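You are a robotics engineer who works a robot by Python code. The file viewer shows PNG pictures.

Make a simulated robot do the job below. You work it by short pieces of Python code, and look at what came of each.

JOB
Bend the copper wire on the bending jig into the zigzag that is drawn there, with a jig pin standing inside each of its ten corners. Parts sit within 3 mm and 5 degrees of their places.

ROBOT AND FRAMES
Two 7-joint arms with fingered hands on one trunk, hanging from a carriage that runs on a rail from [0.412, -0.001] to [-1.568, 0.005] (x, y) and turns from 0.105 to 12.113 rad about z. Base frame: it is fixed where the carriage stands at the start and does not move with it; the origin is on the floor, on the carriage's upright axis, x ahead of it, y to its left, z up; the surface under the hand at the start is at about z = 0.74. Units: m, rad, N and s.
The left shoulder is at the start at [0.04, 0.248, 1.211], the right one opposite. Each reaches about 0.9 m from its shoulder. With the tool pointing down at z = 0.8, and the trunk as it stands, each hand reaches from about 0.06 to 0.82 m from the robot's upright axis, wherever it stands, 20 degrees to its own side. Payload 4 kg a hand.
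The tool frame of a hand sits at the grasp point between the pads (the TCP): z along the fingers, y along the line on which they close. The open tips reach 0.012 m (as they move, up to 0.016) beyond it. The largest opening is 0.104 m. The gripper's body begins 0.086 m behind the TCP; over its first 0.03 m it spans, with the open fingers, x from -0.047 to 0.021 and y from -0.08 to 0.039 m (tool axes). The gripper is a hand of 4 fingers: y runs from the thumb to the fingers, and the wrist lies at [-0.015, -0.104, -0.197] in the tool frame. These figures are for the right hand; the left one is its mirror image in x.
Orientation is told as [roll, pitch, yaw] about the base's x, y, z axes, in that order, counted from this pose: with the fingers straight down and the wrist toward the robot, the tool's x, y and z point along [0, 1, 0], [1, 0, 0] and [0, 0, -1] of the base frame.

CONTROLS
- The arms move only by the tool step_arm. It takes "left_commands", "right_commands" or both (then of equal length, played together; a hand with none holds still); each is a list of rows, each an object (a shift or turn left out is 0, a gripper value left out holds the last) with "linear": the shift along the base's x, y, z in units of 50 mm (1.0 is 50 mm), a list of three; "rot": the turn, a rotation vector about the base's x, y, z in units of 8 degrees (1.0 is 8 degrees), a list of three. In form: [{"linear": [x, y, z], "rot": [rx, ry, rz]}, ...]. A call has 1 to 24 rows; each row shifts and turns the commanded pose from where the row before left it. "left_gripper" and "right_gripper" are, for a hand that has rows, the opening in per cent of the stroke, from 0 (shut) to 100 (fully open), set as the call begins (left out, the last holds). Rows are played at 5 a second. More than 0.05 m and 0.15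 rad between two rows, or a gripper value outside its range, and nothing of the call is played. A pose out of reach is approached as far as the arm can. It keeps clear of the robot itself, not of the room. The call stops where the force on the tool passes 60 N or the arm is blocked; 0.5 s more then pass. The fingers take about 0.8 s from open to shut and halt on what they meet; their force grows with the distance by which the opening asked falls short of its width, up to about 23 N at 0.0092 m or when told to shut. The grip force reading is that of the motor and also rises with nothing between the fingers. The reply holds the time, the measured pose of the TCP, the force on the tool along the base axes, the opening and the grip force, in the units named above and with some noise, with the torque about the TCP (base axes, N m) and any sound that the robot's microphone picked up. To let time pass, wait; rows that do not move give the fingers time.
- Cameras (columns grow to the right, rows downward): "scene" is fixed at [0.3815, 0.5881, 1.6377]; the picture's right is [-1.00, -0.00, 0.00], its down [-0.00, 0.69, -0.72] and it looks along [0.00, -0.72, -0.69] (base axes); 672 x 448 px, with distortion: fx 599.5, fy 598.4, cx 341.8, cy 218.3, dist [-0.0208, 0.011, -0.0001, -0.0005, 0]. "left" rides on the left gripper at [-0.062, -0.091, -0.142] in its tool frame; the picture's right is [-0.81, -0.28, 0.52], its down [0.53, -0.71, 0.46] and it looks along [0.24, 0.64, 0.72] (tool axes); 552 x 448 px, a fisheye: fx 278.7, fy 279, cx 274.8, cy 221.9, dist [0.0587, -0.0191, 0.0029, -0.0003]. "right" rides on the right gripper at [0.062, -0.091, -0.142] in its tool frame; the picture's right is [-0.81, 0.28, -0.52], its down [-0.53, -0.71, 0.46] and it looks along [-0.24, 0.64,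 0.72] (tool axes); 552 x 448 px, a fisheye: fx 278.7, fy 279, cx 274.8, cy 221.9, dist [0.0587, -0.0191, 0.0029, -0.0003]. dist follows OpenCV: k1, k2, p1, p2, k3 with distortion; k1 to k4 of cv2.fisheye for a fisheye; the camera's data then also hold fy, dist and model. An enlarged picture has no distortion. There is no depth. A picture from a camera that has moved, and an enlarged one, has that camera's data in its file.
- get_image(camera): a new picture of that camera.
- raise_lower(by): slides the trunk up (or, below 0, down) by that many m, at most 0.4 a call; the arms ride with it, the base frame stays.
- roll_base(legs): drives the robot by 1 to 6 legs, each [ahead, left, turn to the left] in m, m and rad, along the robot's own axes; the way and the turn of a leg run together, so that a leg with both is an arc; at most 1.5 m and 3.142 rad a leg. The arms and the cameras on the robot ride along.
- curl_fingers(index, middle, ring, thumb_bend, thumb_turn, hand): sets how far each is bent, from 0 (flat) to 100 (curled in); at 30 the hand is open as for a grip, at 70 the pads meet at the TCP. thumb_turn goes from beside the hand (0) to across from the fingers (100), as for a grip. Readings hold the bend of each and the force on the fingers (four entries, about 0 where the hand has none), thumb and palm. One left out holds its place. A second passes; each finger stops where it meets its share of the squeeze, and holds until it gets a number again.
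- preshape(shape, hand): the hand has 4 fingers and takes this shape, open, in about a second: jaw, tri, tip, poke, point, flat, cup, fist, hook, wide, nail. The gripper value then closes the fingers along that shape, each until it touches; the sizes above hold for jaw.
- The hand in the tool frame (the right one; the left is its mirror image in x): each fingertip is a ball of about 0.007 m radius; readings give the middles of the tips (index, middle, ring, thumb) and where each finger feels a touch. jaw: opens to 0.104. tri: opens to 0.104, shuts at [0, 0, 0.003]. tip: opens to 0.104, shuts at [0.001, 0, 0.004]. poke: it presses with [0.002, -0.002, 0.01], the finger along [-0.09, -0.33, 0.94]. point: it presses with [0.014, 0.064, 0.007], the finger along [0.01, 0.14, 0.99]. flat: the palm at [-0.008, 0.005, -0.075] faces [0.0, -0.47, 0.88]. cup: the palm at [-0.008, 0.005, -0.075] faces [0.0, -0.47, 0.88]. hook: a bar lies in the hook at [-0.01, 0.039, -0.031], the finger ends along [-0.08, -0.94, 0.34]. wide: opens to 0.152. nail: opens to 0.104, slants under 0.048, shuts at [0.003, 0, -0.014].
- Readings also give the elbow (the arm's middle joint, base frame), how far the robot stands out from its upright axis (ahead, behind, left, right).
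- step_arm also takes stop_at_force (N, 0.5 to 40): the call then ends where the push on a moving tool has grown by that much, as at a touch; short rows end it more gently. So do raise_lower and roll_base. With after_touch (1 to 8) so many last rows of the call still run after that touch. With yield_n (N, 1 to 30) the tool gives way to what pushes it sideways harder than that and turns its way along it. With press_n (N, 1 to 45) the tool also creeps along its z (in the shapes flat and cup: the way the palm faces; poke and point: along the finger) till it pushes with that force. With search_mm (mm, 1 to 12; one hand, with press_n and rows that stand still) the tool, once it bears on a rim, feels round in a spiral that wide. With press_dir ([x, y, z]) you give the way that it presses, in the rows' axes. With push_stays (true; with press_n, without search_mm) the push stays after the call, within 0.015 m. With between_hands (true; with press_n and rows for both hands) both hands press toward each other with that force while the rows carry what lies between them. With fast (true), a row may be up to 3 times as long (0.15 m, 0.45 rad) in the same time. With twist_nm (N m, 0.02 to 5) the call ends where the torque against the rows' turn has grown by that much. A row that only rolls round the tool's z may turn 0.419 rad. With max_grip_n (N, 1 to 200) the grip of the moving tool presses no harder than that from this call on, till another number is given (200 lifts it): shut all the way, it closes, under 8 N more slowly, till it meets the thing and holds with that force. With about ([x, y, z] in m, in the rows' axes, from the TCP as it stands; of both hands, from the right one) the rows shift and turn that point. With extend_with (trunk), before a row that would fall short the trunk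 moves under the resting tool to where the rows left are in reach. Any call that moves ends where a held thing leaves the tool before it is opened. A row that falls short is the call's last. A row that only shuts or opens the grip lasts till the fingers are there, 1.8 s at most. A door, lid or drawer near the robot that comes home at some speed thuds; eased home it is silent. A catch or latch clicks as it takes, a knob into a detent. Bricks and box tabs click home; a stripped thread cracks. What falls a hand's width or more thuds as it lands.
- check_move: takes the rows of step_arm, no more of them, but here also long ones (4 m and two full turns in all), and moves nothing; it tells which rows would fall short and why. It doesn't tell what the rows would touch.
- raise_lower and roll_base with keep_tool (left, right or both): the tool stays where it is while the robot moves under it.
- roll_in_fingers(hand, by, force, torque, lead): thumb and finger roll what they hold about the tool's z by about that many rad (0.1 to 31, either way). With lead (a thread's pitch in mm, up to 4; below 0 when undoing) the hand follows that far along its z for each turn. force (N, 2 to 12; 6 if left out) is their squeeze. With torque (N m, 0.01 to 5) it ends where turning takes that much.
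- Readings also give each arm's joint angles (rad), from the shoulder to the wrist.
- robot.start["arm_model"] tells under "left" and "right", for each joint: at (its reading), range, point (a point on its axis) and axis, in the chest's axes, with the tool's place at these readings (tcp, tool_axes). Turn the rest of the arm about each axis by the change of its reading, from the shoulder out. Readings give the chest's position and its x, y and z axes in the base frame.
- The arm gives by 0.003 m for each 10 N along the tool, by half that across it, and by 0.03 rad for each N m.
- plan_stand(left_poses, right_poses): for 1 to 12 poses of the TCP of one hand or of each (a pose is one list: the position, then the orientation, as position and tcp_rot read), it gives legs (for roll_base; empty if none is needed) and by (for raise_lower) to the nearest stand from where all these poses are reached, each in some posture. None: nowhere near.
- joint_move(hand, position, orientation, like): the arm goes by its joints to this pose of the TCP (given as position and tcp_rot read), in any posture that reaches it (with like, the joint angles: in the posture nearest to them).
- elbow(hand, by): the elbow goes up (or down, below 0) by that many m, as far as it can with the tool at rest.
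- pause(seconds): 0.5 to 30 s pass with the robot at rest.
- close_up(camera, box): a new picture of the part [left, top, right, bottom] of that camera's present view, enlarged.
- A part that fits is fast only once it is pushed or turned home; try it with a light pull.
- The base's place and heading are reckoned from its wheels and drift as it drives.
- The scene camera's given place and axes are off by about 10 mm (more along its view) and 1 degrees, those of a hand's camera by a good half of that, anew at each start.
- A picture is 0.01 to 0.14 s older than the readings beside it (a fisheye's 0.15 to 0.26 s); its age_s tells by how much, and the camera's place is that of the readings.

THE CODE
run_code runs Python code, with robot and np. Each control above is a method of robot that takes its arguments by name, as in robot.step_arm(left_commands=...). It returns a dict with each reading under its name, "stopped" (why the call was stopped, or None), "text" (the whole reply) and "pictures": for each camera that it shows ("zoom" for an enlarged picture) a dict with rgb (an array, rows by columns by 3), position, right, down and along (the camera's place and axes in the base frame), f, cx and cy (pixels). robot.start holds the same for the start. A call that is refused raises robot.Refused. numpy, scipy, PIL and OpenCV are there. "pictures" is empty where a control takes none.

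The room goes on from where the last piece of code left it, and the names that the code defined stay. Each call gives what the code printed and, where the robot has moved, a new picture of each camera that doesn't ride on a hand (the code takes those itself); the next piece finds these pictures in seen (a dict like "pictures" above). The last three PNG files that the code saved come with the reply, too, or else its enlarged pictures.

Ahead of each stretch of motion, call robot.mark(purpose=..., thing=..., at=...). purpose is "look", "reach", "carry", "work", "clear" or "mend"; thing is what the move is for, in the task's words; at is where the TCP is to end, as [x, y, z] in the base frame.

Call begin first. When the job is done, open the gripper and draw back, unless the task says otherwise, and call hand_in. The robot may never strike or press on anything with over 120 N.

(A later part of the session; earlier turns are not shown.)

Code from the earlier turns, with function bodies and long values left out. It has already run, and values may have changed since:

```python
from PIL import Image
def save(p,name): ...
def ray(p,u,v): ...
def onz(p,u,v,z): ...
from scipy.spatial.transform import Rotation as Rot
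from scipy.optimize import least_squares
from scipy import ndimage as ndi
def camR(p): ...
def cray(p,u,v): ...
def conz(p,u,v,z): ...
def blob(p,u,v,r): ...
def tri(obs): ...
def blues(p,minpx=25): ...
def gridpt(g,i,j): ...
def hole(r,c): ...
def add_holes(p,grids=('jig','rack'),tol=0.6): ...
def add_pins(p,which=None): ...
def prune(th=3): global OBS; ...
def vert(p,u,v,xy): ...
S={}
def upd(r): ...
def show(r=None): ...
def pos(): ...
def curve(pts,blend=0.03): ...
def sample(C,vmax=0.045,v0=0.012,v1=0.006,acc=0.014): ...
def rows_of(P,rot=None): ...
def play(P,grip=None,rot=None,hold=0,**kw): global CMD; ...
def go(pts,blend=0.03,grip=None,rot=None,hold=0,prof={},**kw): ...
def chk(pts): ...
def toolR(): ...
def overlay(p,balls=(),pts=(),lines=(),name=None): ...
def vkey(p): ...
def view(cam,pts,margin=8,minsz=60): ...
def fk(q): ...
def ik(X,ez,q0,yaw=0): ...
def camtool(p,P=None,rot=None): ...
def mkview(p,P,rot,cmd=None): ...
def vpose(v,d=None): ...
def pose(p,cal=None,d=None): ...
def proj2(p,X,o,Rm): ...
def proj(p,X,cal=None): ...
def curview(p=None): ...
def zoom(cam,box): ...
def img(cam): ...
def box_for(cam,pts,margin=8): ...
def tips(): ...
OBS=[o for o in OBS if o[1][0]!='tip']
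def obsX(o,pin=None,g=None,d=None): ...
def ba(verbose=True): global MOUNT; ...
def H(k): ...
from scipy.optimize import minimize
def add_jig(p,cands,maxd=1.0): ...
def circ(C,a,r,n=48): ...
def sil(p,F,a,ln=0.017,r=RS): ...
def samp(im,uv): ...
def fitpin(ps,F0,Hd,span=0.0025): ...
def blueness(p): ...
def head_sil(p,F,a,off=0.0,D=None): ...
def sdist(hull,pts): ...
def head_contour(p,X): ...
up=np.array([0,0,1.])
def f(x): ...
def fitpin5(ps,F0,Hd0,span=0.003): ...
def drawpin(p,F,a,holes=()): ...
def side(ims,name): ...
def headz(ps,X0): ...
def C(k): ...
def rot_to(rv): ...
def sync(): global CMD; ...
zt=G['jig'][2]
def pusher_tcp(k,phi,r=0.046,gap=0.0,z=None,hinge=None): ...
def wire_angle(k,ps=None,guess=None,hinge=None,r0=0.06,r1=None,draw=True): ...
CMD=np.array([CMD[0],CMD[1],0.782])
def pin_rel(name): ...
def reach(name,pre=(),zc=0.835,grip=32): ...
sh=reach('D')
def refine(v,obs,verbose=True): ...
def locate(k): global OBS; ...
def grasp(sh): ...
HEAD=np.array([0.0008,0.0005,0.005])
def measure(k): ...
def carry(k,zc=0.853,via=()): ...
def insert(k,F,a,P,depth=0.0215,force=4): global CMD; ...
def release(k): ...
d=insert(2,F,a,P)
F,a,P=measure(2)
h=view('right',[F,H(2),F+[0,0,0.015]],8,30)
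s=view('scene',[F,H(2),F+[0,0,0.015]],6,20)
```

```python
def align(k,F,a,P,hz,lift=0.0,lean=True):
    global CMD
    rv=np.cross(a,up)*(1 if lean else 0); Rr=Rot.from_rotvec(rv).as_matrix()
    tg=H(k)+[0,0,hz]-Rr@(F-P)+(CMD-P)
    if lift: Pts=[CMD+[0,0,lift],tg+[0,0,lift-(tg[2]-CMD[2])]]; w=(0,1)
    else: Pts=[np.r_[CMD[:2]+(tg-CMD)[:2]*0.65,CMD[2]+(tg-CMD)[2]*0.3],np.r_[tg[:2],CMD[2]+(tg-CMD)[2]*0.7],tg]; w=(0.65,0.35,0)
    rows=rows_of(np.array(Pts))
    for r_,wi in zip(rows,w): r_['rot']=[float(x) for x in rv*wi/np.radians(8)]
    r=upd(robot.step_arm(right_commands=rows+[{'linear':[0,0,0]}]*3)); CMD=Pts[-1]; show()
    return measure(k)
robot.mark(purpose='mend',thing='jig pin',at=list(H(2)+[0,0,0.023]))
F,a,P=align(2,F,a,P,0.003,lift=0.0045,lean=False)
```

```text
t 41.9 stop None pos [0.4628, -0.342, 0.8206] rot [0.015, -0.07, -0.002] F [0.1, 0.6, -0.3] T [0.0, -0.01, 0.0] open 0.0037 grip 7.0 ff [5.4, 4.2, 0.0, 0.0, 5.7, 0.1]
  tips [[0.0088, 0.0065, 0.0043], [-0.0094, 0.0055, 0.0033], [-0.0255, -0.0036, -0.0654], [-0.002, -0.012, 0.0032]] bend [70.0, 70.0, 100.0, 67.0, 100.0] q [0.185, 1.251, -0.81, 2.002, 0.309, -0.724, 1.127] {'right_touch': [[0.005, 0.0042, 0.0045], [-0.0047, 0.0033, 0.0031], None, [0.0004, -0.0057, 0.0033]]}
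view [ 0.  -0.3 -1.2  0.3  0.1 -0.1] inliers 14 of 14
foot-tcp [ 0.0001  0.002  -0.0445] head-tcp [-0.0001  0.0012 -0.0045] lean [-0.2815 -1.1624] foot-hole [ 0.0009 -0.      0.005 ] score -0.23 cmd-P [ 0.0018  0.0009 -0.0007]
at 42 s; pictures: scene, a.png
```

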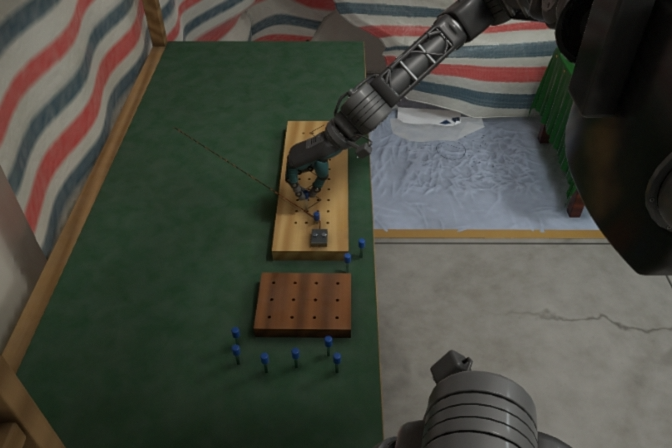

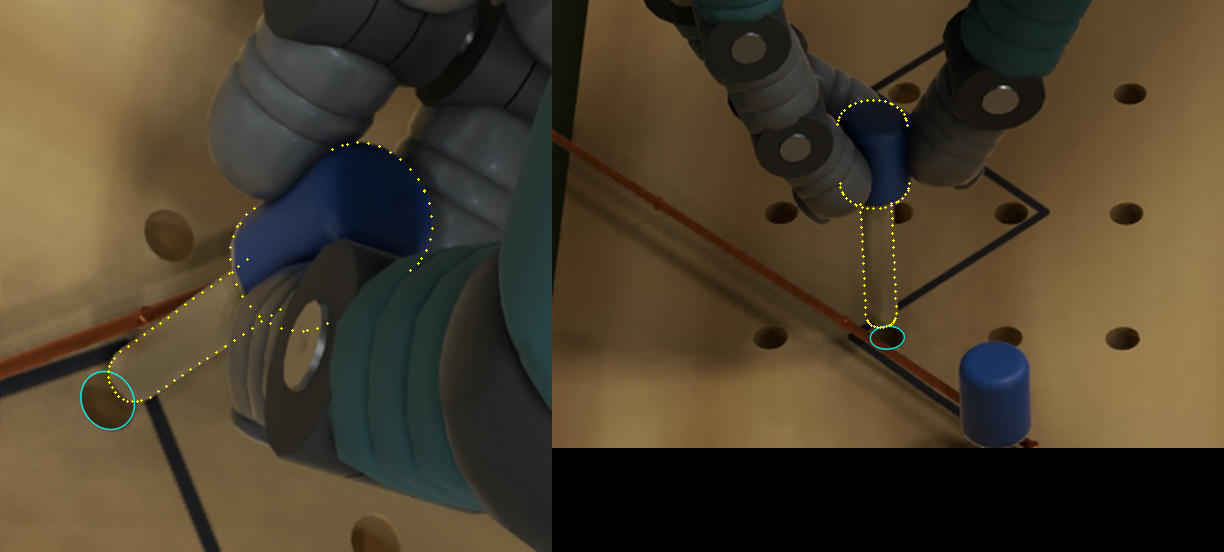

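```python
def insert(k,F,a,P,depth=0.0215,force=3.5):
    global CMD
    base=CMD+(H(k)-F); h0=(F-H(k))[2]; lean=np.r_[-a[:2]*0.04*0.8,0]
    zs_=[max(h0-0.001,0.002),0.001,-0.0015,-0.0045,-0.008,-0.012,-0.016,-0.019,-depth]
    Pts=[base+[0,0,z]+lean*np.clip((-z-0.003)/0.012,0,1) for z in zs_]
    off=CMD-pos()
    r=upd(robot.step_arm(right_commands=rows_of(np.array(Pts)),stop_at_force=force)); S['text']=r['text']
    CMD=pos()+off if r['stopped'] else Pts[-1]
    d=base[2]-(pos()[2]+off[2]); show(); print('depth',round(d,4)); return d
robot.mark(purpose='carry',thing='jig pin',at=list(H(2)+[0,0,0.023]))
d=insert(2,F,a,P)
if d>0.017: release(2); print(wire_angle(2,guess=47))
```

```text
t 44.1 stop None pos [0.4613, -0.3418, 0.7926] rot [0.015, -0.071, -0.002] F [0.0, -0.1, 1.8] T [-0.01, 0.0, 0.02] open 0.0038 grip 6.7 ff [6.0, 4.4, 0.0, 0.0, 6.2, 0.0]
  tips [[0.0088, 0.0065, 0.0043], [-0.0094, 0.0055, 0.0033], [-0.0255, -0.0036, -0.0654], [-0.002, -0.012, 0.0032]] bend [69.0, 70.0, 100.0, 67.0, 100.0] q [0.164, 1.196, -0.82, 1.939, 0.25, -0.693, 1.133] {'right_touch': [[0.0057, 0.0039, 0.0041], [-0.0056, 0.003, 0.0058], None, [0.0001, -0.0058, 0.0029]]}
depth 0.023
view [-0.3  0.2 -0.8 -0.6  0.1  0.2] inliers 11 of 12
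cmd-P [ 0.0027  0.0007 -0.0001] read-P [0.0004 0.0008 0.0012]
head centre - hole [0.0006 0.     0.0183]
(np.float64(47.77), np.float64(2.29), np.float64(0.341))
at 46 s; pictures: scene, a.png, b.png
```

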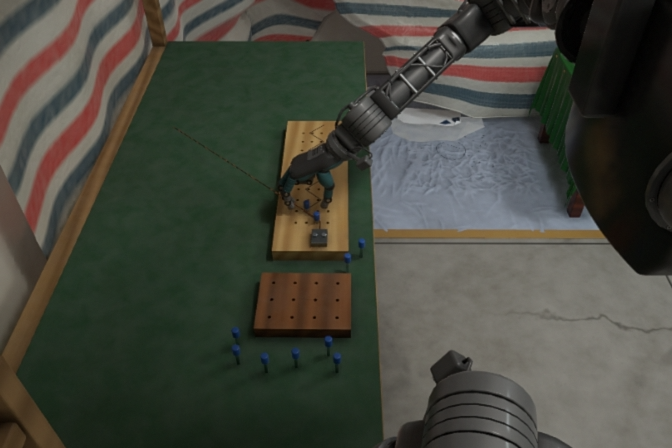

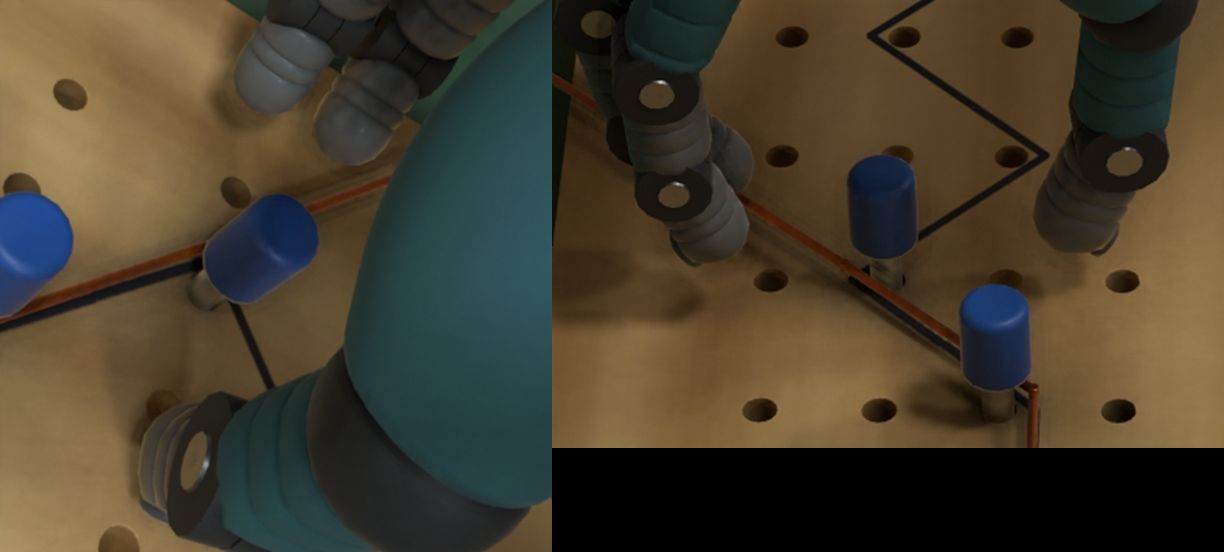

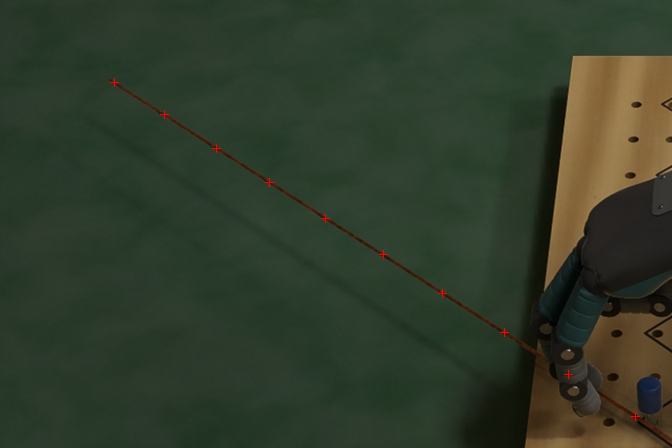

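```python
ZP=zt+0.0137
def bend(k,phi0,phi1,r,step=6.5,gap=0.007,zp=None,hold=2):
    zp=ZP if zp is None else zp; sg=1 if k%2 else -1
    st=pusher_tcp(k,phi0,r,gap,zp+0.001)
    robot.mark(purpose='work',thing='copper wire',at=list(pusher_tcp(k,phi1,r,0,zp)))
    mid=(CMD+st)/2+[0,-0.002,0.002]
    A=sample(curve([CMD,mid,st],0.02),vmax=0.02,v0=0.008,v1=0.008)
    n=int(np.ceil(abs(phi1-phi0-sg*3)/step))
    ph=list(np.linspace(phi0+sg*1.0,phi1-sg*2.5,n))+[phi1]
    B=[pusher_tcp(k,p_,r,0,zp+(0.0008 if sg*p_<-28 and r>0.06 else 0)) for p_ in ph]
    global_rows=rows_of(np.vstack([A,B])); rv=rot_to([0,-0.03*sg,0])
    for r_ in global_rows[:len(A)]: r_['rot']=[float(x) for x in rv/len(A)/np.radians(8)]
    print(chk([st,B[len(B)//2],B[-1]]),len(global_rows))
    r_=upd(robot.step_arm(right_commands=global_rows+[{'linear':[0,0,0]}]*hold)); S['text']=r_['text']
    globals()['CMD']=B[-1]; show(); print(CMD,S.get('right_mean force'))
    w=wire_angle(k,guess=phi1); print('wire',w)
    T=tips(); s=view('scene',[H(max(1,k-2)),H(k),T[0],T[1],T[3]],10,40)
    overlay(s,[(T[i],0.007) for i in (0,1,3)],name='a.png'); return w
w=bend(2,48,-44,0.08)
```

```text
every row is in reach 19
t 49.8 stop None pos [0.3914, -0.4085, 0.7848] rot [-0.001, 0.025, 0.0] F [2.4, -1.0, 2.7] T [0.01, -0.1, 0.01] open 0.0518 grip 0.1 ff [2.9, 0.1, 0.0, 0.1, 0.1, 0.0]
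  tips [[0.0092, 0.0322, 0.0042], [-0.0082, 0.0334, 0.0037], [-0.0245, -0.0068, -0.0549], [-0.0001, -0.0338, 0.0032]] bend [50.0, 50.0, 95.0, 50.0, 100.0] q [0.023, 1.45, -0.833, 1.995, 0.267, -0.539, 1.26] {'right_touch': [[0.0116, 0.0304, 0.0078], None, None, None]}
[ 0.3892 -0.4087  0.7832] [2.04, -0.65, 3.04]
wire (np.float64(-42.94), np.float64(0.46), np.float64(0.207))
at 50 s; pictures: scene, b.png, a.png
```

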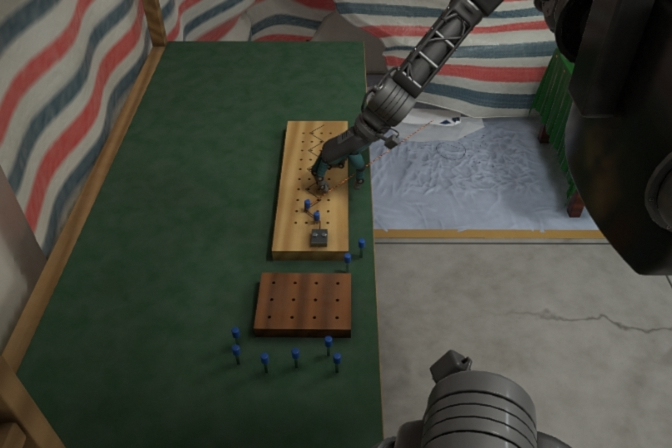

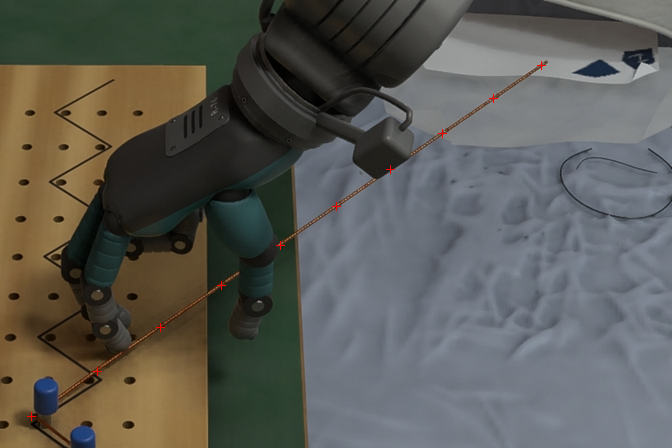

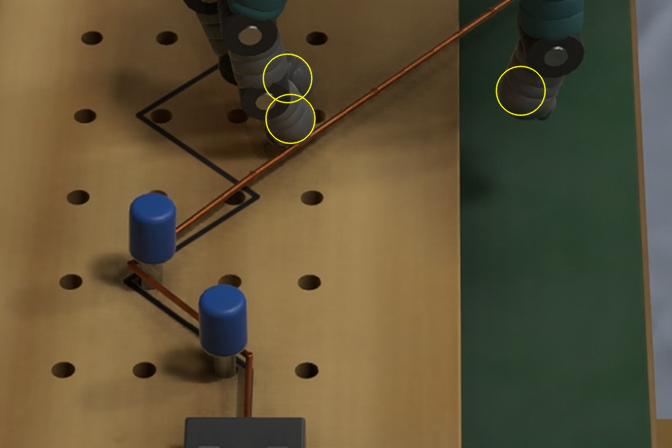

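```python
def copper(p,sz=25):
    a=ndi.gaussian_filter(np.asarray(p['rgb'],float),(0.7,0.7,0))+4; red=np.log(a[...,0]/a[...,1])
    return np.clip(red-ndi.median_filter(red,sz),0,0.45)
def seg_fit(k,guess):
    c=C(k)+[0,0,0.0053]
    def line(phi,off,rs):
        ph=np.radians(phi); return c+np.outer(rs,[np.sin(ph),-np.cos(ph),0])+off*np.array([np.cos(ph),np.sin(ph),0])
    p=view('scene',line(guess,0,[0,0.055]),8,30); red=copper(p,35); rs=np.linspace(0.002,0.049,80)
    def sc(x):
        t=0
        for e in (-0.6,0,0.6):
            uv=proj(p,line(x[0],(x[1]+e)/1000,rs)); t-=ndi.map_coordinates(red,[uv[:,1],uv[:,0]],order=1).mean()/3
        return t
    c_=sorted((sc((ph,o)),ph,o) for ph in np.arange(guess-8,guess+8,1.0) for o in np.arange(-3,3.1,0.75))
    x0=np.array(c_[0][1:],float); r=minimize(sc,x0,method='Nelder-Mead',options=dict(initial_simplex=np.vstack([x0,x0+np.diag([0.5,0.4])])))
    ph=np.radians(r.x[0]); n=np.array([np.cos(ph),np.sin(ph),0]); A=line(r.x[0],r.x[1]/1000,[0,0.05])
    gap=((A[0]-H(k+1))@n*(1 if k%2 else -1)) if k<10 else np.nan
    overlay(p,pts=A,name='a.png')
    print('segment',k,'angle %.1f off %.1f mm, wire centre to next hole centre %.1f mm'%(r.x[0],r.x[1],gap*1000),'score %.2f'%-r.fun); return r.x[0],gap
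seg_fit(2,-43)
play([pusher_tcp(2,p_,0.08) for p_ in (-46,-47.5)],hold=2); show(); print(wire_angle(2,guess=-46)); seg_fit(2,-46)
```

```text
segment 2 angle -41.0 off -0.6 mm, wire centre to next hole centre 1.8 mm score 0.20
t 50.8 stop None pos [0.3871, -0.4052, 0.7839] rot [-0.001, 0.026, 0.001] F [1.3, -0.6, 1.3] T [0.06, -0.1, -0.02] open 0.0517 grip 0.1 ff [2.3, 0.0, 0.0, 0.1, 0.0, 0.1]
  tips [[0.0088, 0.0319, 0.0044], [-0.0082, 0.0334, 0.0037], [-0.0245, -0.0068, -0.0549], [-0.0001, -0.0338, 0.0032]] bend [50.0, 50.0, 95.0, 50.0, 100.0] q [0.012, 1.457, -0.834, 2.005, 0.246, -0.543, 1.281] {'right_touch': [[0.0119, 0.0302, 0.0074], None, None, None]}
(np.float64(-47.77), np.float64(1.19), np.float64(0.254))
segment 2 angle -45.1 off -0.5 mm, wire centre to next hole centre 5.0 mm score 0.21
at 51 s; pictures: scene, b.png, a.png
```

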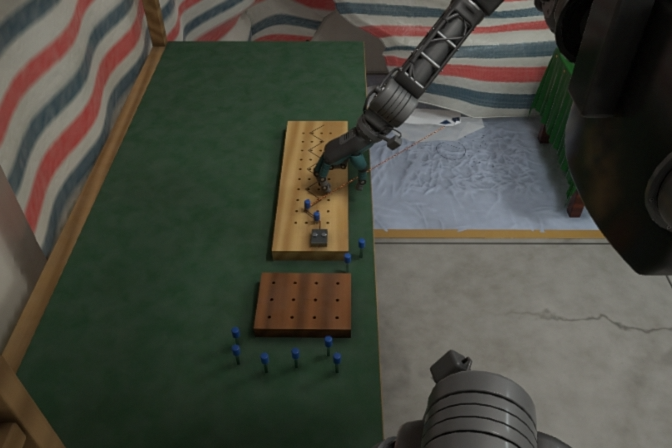

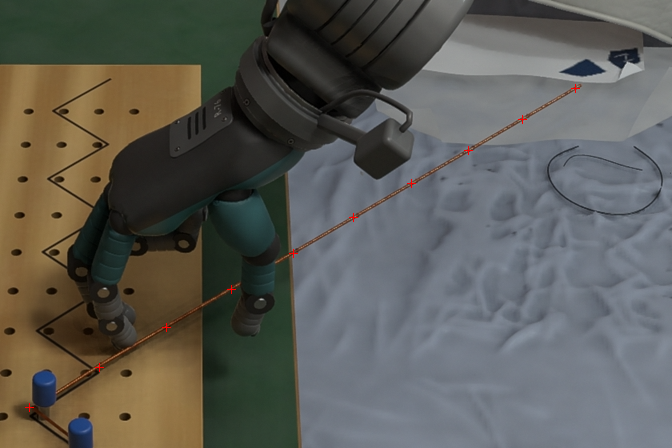

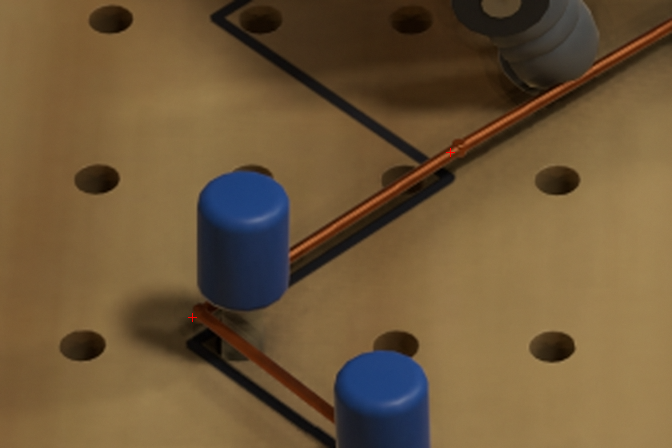

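```python
sh=reach('A',pre=[pusher_tcp(2,-45,0.08,z=ZP+0.004)])
a_img=np.array(Image.open('a.png')); seg_fit(2,-45); side([a_img],'b.png')
```

```text
every row is in reach
t 53.3 stop None pos [0.3486, -0.2348, 0.786] rot [0.001, 0.003, -0.003] F [-0.1, -0.6, -0.6] T [0.0, 0.02, -0.02] open 0.0348 grip 0.0 ff [0.0, 0.0, 0.0, 0.0, 0.1, 0.0]
  tips [[0.0073, 0.0239, 0.0038], [-0.008, 0.0232, 0.004], [-0.0245, -0.0068, -0.0549], [-0.0002, -0.0242, 0.0028]] bend [57.0, 57.0, 95.0, 56.0, 100.0] q [0.031, 1.107, -0.932, 2.229, -0.031, -1.035, 1.318] {'right_touch': [[0.0119, 0.0302, 0.0074], None, None, None]}
pin moved by [ 0.0013 -0.001   0.    ] fit 0.14 needed shift [ 0.0012 -0.0014 -0.0009] cmd-P [-0.0001 -0.0004 -0.0009]
segment 2 angle -45.4 off -0.5 mm, wire centre to next hole centre 5.2 mm score 0.21
at 53 s; pictures: scene, a.png, b.png
```

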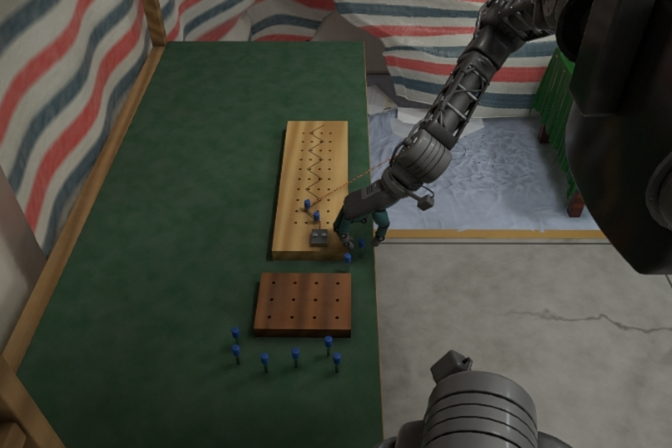

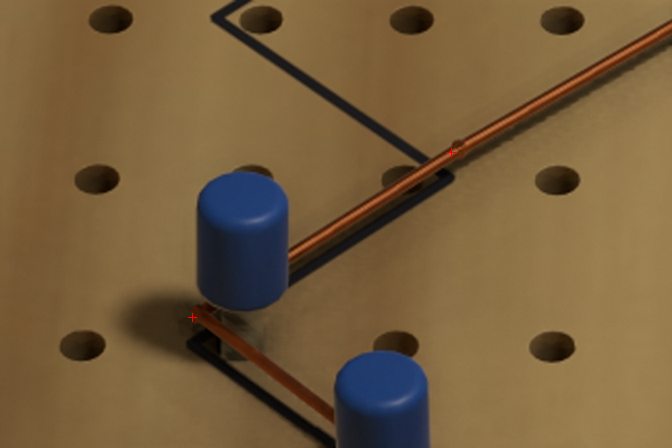

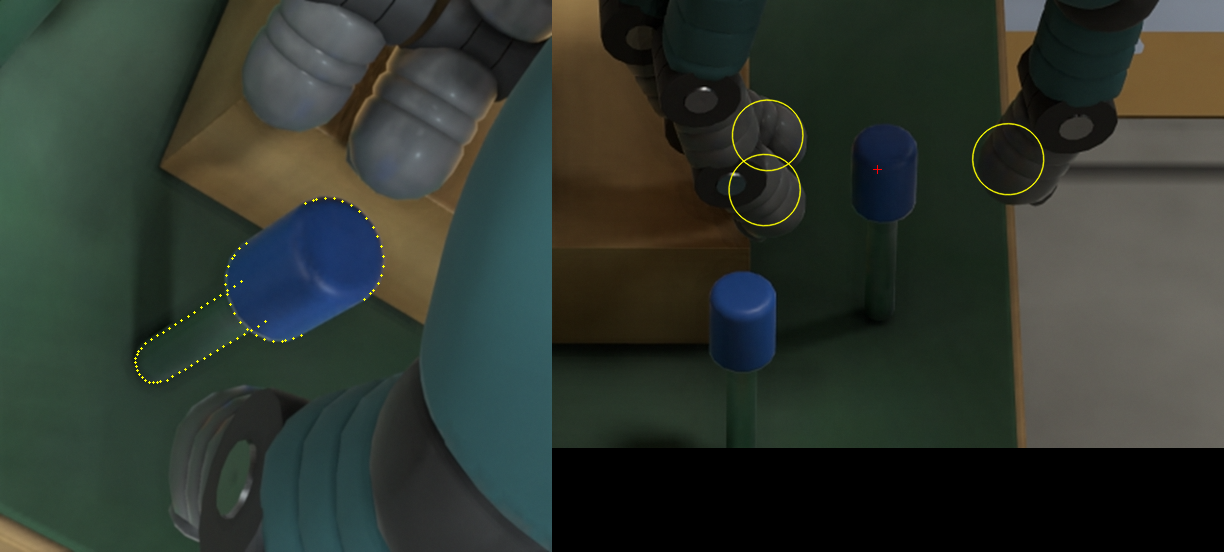

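```python
GOFF=np.array([-0.0013,-0.0005,0.0055])
def carry(k,zc=0.853,via=()):
    hv=H(k)+[-0.0005,-0.001,0.045+0.0115]
    robot.mark(purpose='carry',thing='jig pin',at=list(H(k)+[0,0,0.023]))
    pts=[np.r_[CMD[:2],zc]]+[np.r_[v_,zc] for v_ in via]+[np.r_[hv[:2],zc],hv]; print(chk(pts))
    go(pts,blend=[0.018]+[0.05]*len(via)+[0.02],hold=3,prof=dict(v0=0.008,v1=0.004)); show()
    return measure(k)
grasp(np.array([0,-0.0013,0]))
F,a,P=carry(3,zc=0.85)
```

```text
grip 0.005 [4.5, 4.7, 0.0, 0.0, 5.9, 0.0] [[0.0044, 0.0036, 0.0045], [-0.0049, 0.0041, 0.0047], None, [0.0005, -0.0069, 0.0027]]
every row is in reach
t 58.1 stop None pos [0.4404, -0.3776, 0.8266] rot [0.001, 0.003, -0.003] F [0.6, -0.4, -0.5] T [0.01, 0.02, 0.0] open 0.005 grip 7.2 ff [4.3, 4.6, 0.0, 0.0, 6.1, 0.0]
  tips [[0.0093, 0.006, 0.0042], [-0.0093, 0.0071, 0.0043], [-0.0247, -0.0049, -0.0667], [0.0005, -0.0137, 0.0023]] bend [70.0, 70.0, 100.0, 66.0, 100.0] q [0.143, 1.37, -0.777, 2.019, 0.454, -0.684, 1.063] {'right_touch': [[0.0042, 0.0034, 0.0035], [-0.0046, 0.0049, 0.0039], None, [-0.0006, -0.0068, 0.003]]}
view [-0.2 -1.1 -0.3 -0.  -0.1  0.2] inliers 15 of 15
foot-tcp [-0.0017 -0.0001 -0.0451] head-tcp [-0.0014  0.0008 -0.0051] lean [0.4507 1.2938] foot-hole [-0.0009 -0.0024  0.0117] score -0.24 cmd-P [-0.0013  0.0014 -0.0003]
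at 58 s; pictures: scene, a.png
```

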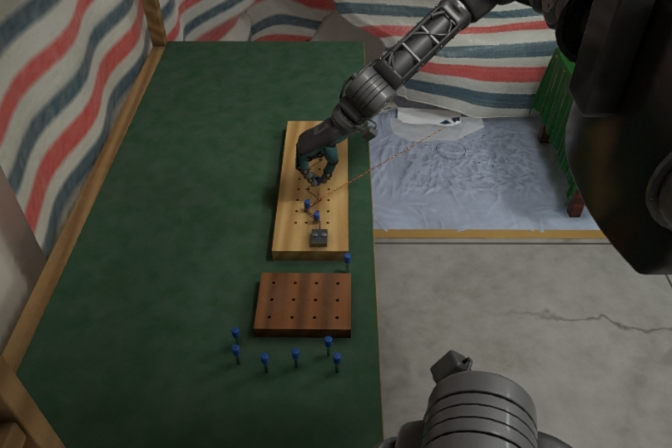

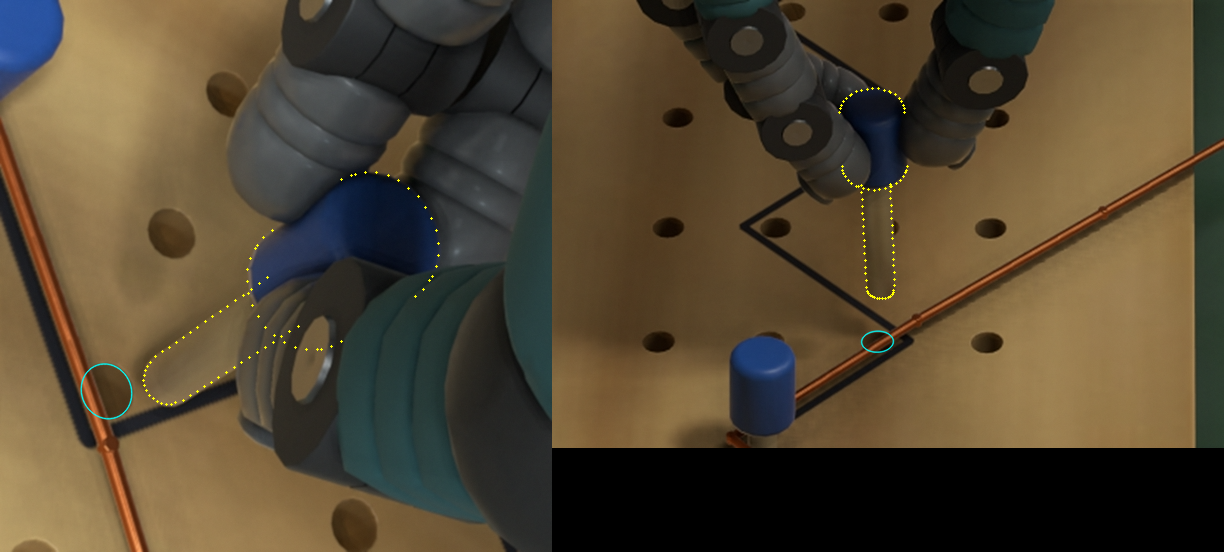

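```python
def place(k,F,a,P):
    F,a,P=align(k,F,a,P,0.003,lean=np.degrees(np.hypot(*a[:2]))>1.8)
    if np.hypot(*(F-H(k))[:2])>0.0016: print('too far off, not inserting'); return False,(F,a,P)
    im=np.array(Image.open('a.png')); side([im],'c.png')
    d=insert(k,F,a,P)
    if d>0.018:
        X=release(k); return X[2]<0.0195,None
    return False,None
ok,rest=place(3,F,a,P); print(ok)
```

```text
t 59.4 stop None pos [0.4415, -0.3752, 0.8186] rot [0.001, 0.001, -0.003] F [1.5, -0.2, -0.4] T [0.0, 0.01, -0.01] open 0.005 grip 6.9 ff [4.3, 5.2, 0.0, 0.1, 6.1, 0.1]
  tips [[0.0093, 0.006, 0.0042], [-0.0093, 0.0071, 0.0043], [-0.0247, -0.0049, -0.0667], [0.0005, -0.0137, 0.0023]] bend [70.0, 70.0, 100.0, 66.0, 100.0] q [0.138, 1.344, -0.78, 2.005, 0.429, -0.688, 1.065] {'right_touch': [[0.0047, 0.0039, 0.0043], [-0.0049, 0.0047, 0.0043], None, [0.0006, -0.0073, 0.0029]]}
view [-0.8 -0.4 -0.3 -0.5 -0.   0.7] inliers 11 of 13
foot-tcp [-0.0013 -0.0009 -0.046 ] head-tcp [-0.0008  0.0004 -0.006 ] lean [0.8127 1.8718] foot-hole [-0.0003 -0.      0.0028] score -0.22 cmd-P [-0.0006  0.0006 -0.001 ]
t 61.5 stop None pos [0.4412, -0.3761, 0.7931] rot [0.001, 0.003, -0.003] F [-0.6, -0.2, -0.4] T [0.0, -0.03, 0.02] open 0.0044 grip 7.1 ff [4.1, 4.9, 0.0, 0.1, 5.8, 0.0]
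  tips [[0.0093, 0.006, 0.0042], [-0.0093, 0.0071, 0.0043], [-0.0249, -0.004, -0.0663], [-0.0002, -0.0133, 0.0029]] bend [70.0, 70.0, 100.0, 66.0, 100.0] q [0.126, 1.286, -0.792, 1.941, 0.386, -0.661, 1.058] {'right_touch': [[0.0049, 0.0022, 0.0041], [-0.0046, 0.0042, 0.0046], None, [-0.0003, -0.0063, 0.0029]]}
depth 0.0227
view [-0.4 -0.5 -0.6 -0.1  0.   0.7] inliers 6 of 7
cmd-P [-0.0015  0.0004 -0.0002] read-P [ 0.0001  0.001  -0.0001]
head centre - hole [ 0.0004 -0.0003  0.0178]
True
at 63 s; pictures: scene, c.png, a.png
```

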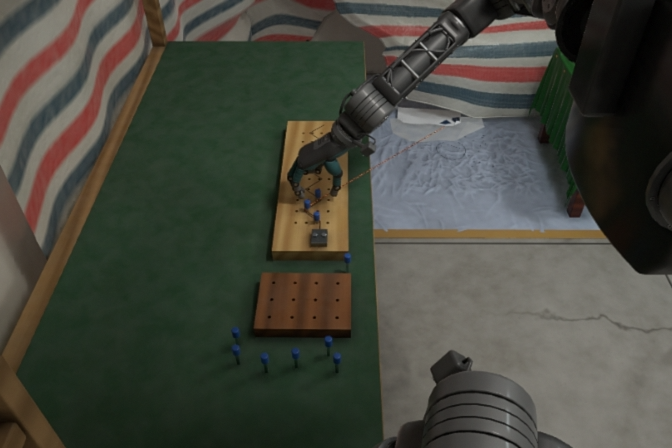

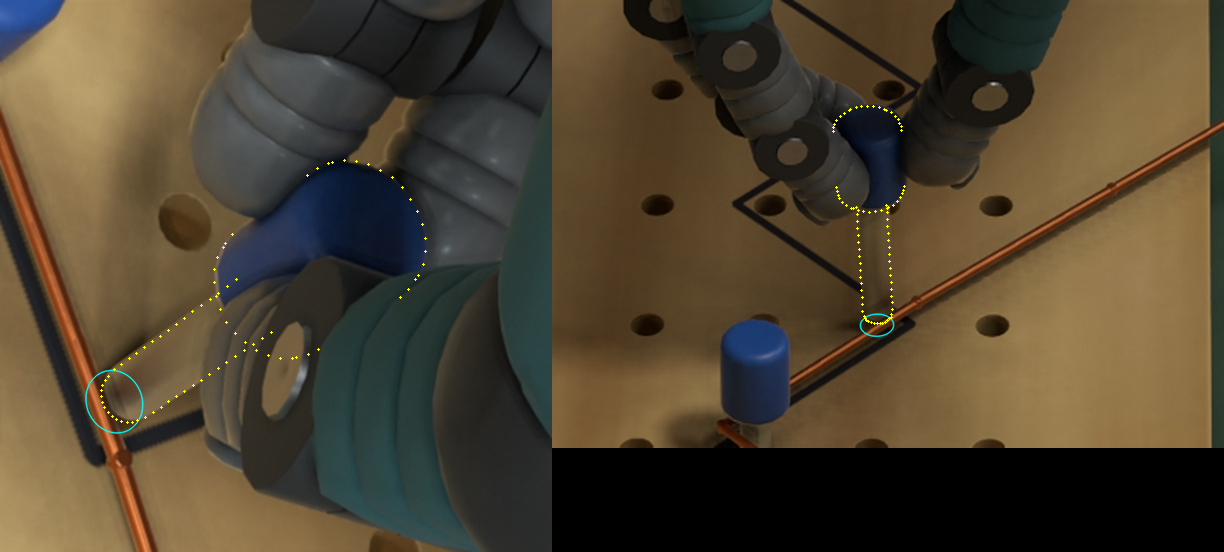

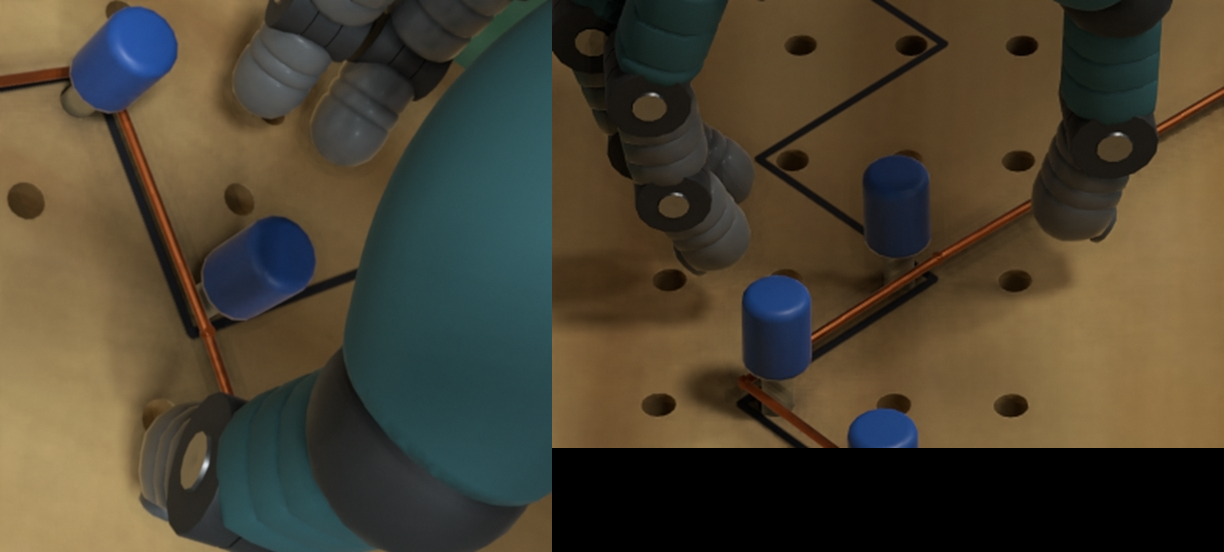

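```python
def bend(k,phi0,phi1,r,step=6.5,gap=0.007,zp=None,hold=2):
    global CMD
    zp=ZP if zp is None else zp; sg=1 if k%2 else -1
    st=pusher_tcp(k,phi0,r,gap,zp+0.001)
    robot.mark(purpose='work',thing='copper wire',at=list(pusher_tcp(k,phi1,r,0,zp)))
    mid=(CMD+st)/2+([0.002,-0.007,0.003] if k%2 else [0,-0.002,0.002])
    A=sample(curve([CMD,mid,st],0.02),vmax=0.02,v0=0.008,v1=0.008)
    n=int(np.ceil(abs(phi1-phi0-sg*3)/step))
    ph=list(np.linspace(phi0+sg*1.0,phi1-sg*2.5,n))+[phi1]
    B=[pusher_tcp(k,p_,r,0,zp+(0.0008 if sg*p_<-28 and r>0.06 else 0)) for p_ in ph]
    rows=rows_of(np.vstack([A,B])); rv=rot_to([0,-0.03*sg,0])
    for r_ in rows[:len(A)]: r_['rot']=[float(x) for x in rv/len(A)/np.radians(8)]
    c=chk([st,B[len(B)//2],B[-1]]); print(c,len(rows)); assert 'every row' in c
    r_=upd(robot.step_arm(right_commands=rows+[{'linear':[0,0,0]}]*hold)); S['text']=r_['text']
    CMD=B[-1]; show(); print(CMD,S.get('right_mean force'))
    w=wire_angle(k,guess=phi1); print('wire',w)
    return seg_fit(k,sg*45)
ang,gap=bend(3,-48,48,0.088)
```

```text
every row is in reach 21
t 67.7 stop None pos [0.5264, -0.4422, 0.7846] rot [0.001, -0.026, 0.005] F [-1.0, -0.6, 0.9] T [0.0, 0.06, 0.02] open 0.0517 grip 0.1 ff [0.0, 0.1, 0.0, 0.0, 1.5, 0.0]
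  tips [[0.0085, 0.0335, 0.0043], [-0.0092, 0.0333, 0.0041], [-0.0246, -0.0071, -0.0557], [0.0002, -0.0343, 0.0035]] bend [50.0, 50.0, 95.0, 50.0, 100.0] q [0.393, 1.171, -0.909, 1.576, 0.717, -0.52, 0.665] {'right_touch': [None, None, None, [0.0032, -0.0302, 0.0077]]}
[ 0.527  -0.4415  0.7832] [-1.36, -0.16, 0.69]
wire (np.float64(47.81), np.float64(-1.63), np.float64(0.309))
segment 3 angle 45.1 off 0.9 mm, wire centre to next hole centre 5.7 mm score 0.29
at 68 s; pictures: scene, b.png, a.png
```

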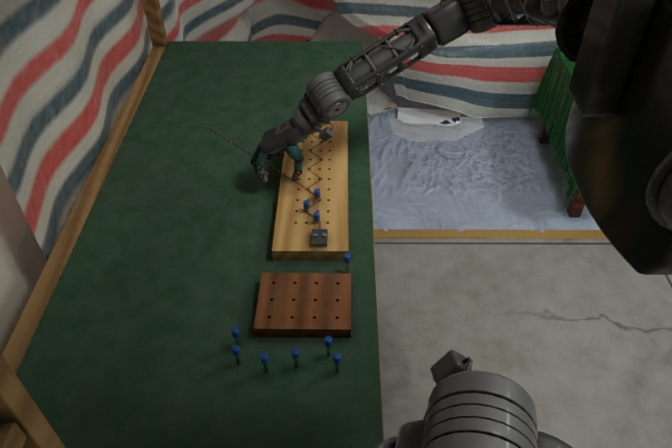

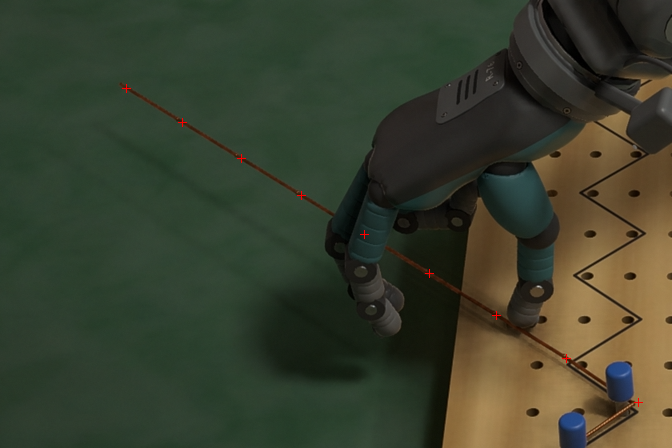

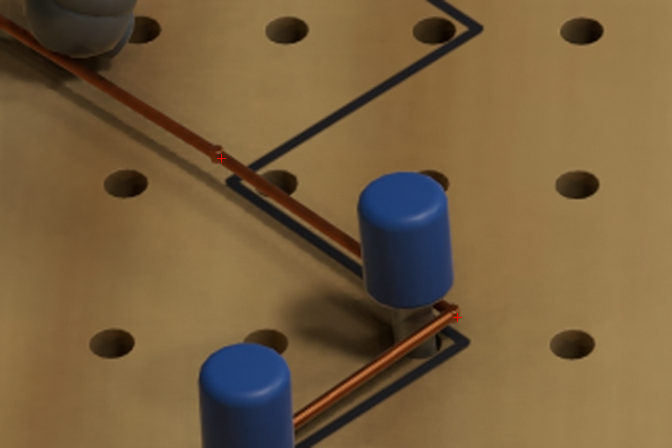

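```python
sh=reach('B',pre=[pusher_tcp(3,45.5,0.088,z=ZP+0.004)],grip=30)
```

```text
every row is in reach
t 70.7 stop None pos [0.3753, -0.1966, 0.7881] rot [-0.005, -0.004, 0.003] F [0.7, 0.0, 0.8] T [0.0, 0.02, 0.0] open 0.0323 grip 0.1 ff [0.0, 0.1, 0.0, 0.0, 0.0, 0.1]
  tips [[0.0084, 0.0233, 0.0038], [-0.0077, 0.0233, 0.003], [-0.0248, -0.0077, -0.0552], [0.0, -0.0243, 0.0027]] bend [58.0, 58.0, 95.0, 58.0, 100.0] q [0.168, 0.97, -1.012, 2.176, -0.005, -1.133, 1.265] {'right_touch': [None, None, None, [0.0032, -0.0302, 0.0077]]}
pin moved by [ 0.0016 -0.0021  0.    ] fit 0.09 needed shift [ 0.002  -0.001  -0.0023] cmd-P [ 0.0005  0.0011 -0.0023]
at 71 s; pictures: scene, a.png
```

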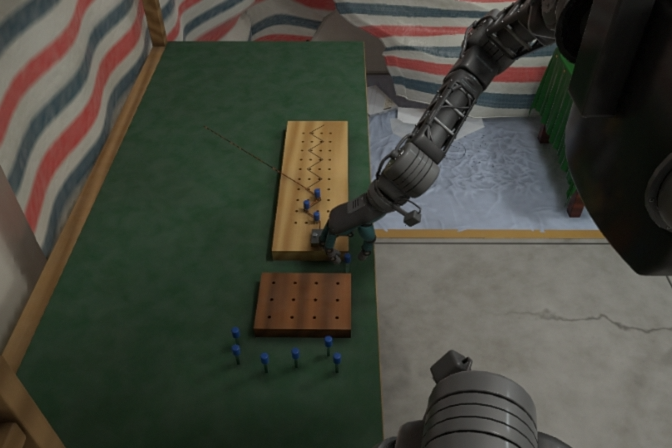

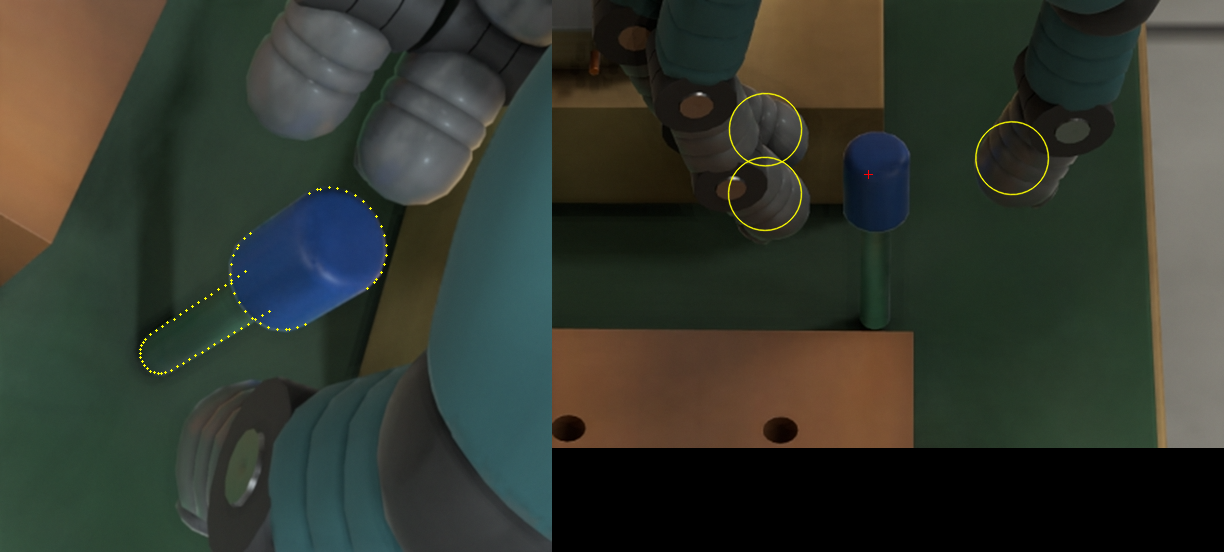

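```python
grasp(sh)
F,a,P=carry(4)
```

```text
grip 0.0172 [0.1, 0.0, 0.0, 0.0, 0.0, 0.0] [None, None, None, [0.0032, -0.0302, 0.0077]]
Traceback (most recent call last):
  File "code44", line 2, in <module>
    grasp(sh)
    ~~~~~^^^^
  File "code32", line 20, in grasp
    assert min(S['right_finger forces'][i] for i in (0,1,4))>1.0 and S['right_opening']>0.003
           ^^^^^^^^^^^^^^^^^^^^^^^^^^^^^^^^^^^^^^^^^^^^^^^^^^^^^^^^^^^^^^^^^^^^^^^^^^^^^^^^^^
AssertionError
at 72 s; pictures: scene
```

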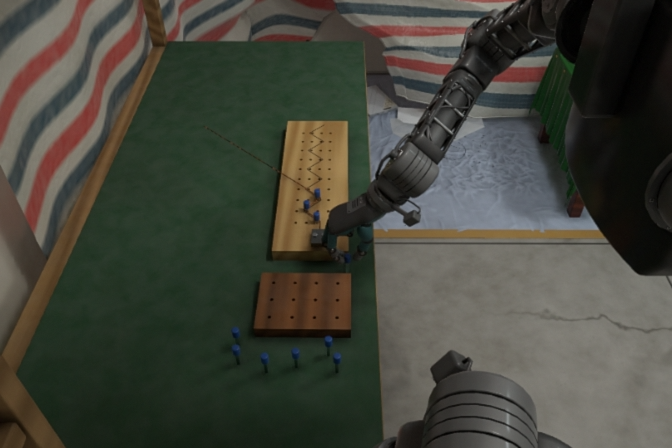

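```python
def held(): return min(S['right_finger forces'][i] for i in (0,1,4))>1.5 and S['right_opening']>0.002
def grasp(sh):
    sh=np.array([sh[0],sh[1],0])*0.7
    play([CMD+sh],grip=0,hold=1,max_grip_n=7)
    if not held(): play([CMD],grip=0,hold=1,max_grip_n=7)
    print('grip',S['right_opening'],S['right_finger forces'],S.get('right_touch')); assert held()
grasp(np.zeros(3))
F,a,P=carry(4)
```

```text
grip 0.0065 [2.1, 2.6, 0.1, 0.1, 4.0, 0.0] [[0.0038, 0.0059, 0.0046], [-0.005, 0.0068, 0.0031], None, [-0.0006, -0.0031, 0.0029]]
every row is in reach
t 75.7 stop None pos [0.4604, -0.4145, 0.8257] rot [-0.005, -0.004, 0.003] F [0.4, 0.0, 0.3] T [-0.02, 0.0, -0.01] open 0.0063 grip 7.4 ff [2.7, 3.3, 0.0, 0.1, 4.9, 0.0]
  tips [[0.008, 0.0089, 0.0039], [-0.0084, 0.0101, 0.0033], [-0.0243, -0.0041, -0.0655], [0.0005, -0.0096, 0.0028]] bend [68.0, 69.0, 100.0, 68.0, 100.0] q [0.216, 1.384, -0.813, 1.918, 0.569, -0.607, 0.948] {'right_touch': [[0.0039, 0.0057, 0.0042], [-0.0054, 0.0061, 0.0027], None, [-0.0008, -0.0038, 0.0028]]}
view [ 0.3  0.6 -0.3  0.4 -0.1  0.7] inliers 20 of 21
foot-tcp [ 0.0007  0.0009 -0.0458] head-tcp [ 0.0003  0.0003 -0.0058] lean [-0.5338 -0.8891] foot-hole [ 0.     -0.0007  0.0105] score -0.01 cmd-P [0.0001 0.0006 0.0002]
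at 76 s; pictures: scene, a.png
```

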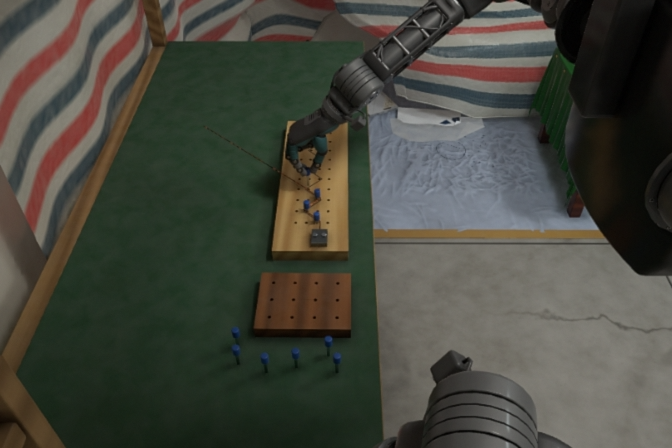

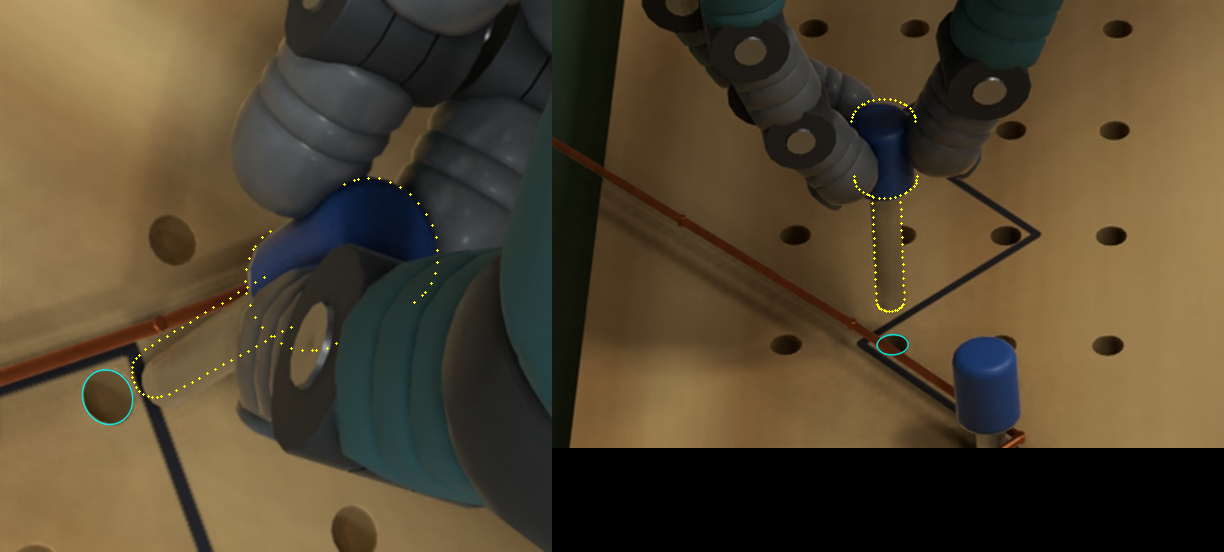

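```python
F,a,P=align(4,F+[-0.0002,-0.0005,0],a,P,0.003,lean=False)
h=view('right',[F,H(4),F+[0,0,0.015]],8,30); s=view('scene',[F,H(4),F+[0,0,0.015]],6,20)
side([h['rgb'],s['rgb']],'b.png'); side([drawpin(h,F,a,[H(4)]),drawpin(s,F,a,[H(4)])],'c.png')
```

```text
t 77.0 stop None pos [0.461, -0.4118, 0.8191] rot [-0.004, -0.004, 0.003] F [-0.7, -0.3, 0.4] T [-0.02, -0.01, 0.0] open 0.0063 grip 7.4 ff [2.8, 3.3, 0.0, 0.0, 5.1, 0.0]
  tips [[0.008, 0.0089, 0.0039], [-0.0084, 0.0101, 0.0033], [-0.0243, -0.0041, -0.0655], [0.0005, -0.0096, 0.0028]] bend [68.0, 69.0, 100.0, 68.0, 100.0] q [0.211, 1.365, -0.817, 1.906, 0.552, -0.606, 0.951] {'right_touch': [[0.0037, 0.0066, 0.0043], [-0.0059, 0.0059, 0.0032], None, [-0.0009, -0.0039, 0.0029]]}
view [-0.3  0.1 -0.8  0.3 -0.1 -0.6] inliers 20 of 21
foot-tcp [ 0.0007 -0.0009 -0.0473] head-tcp [ 0.0012 -0.0004 -0.0073] lean [0.6711 0.767 ] foot-hole [ 0.     -0.0005  0.0016] score -0.4 cmd-P [ 0.0003 -0.0002  0.0001]
at 77 s; pictures: scene, a.png, b.png, c.png
```

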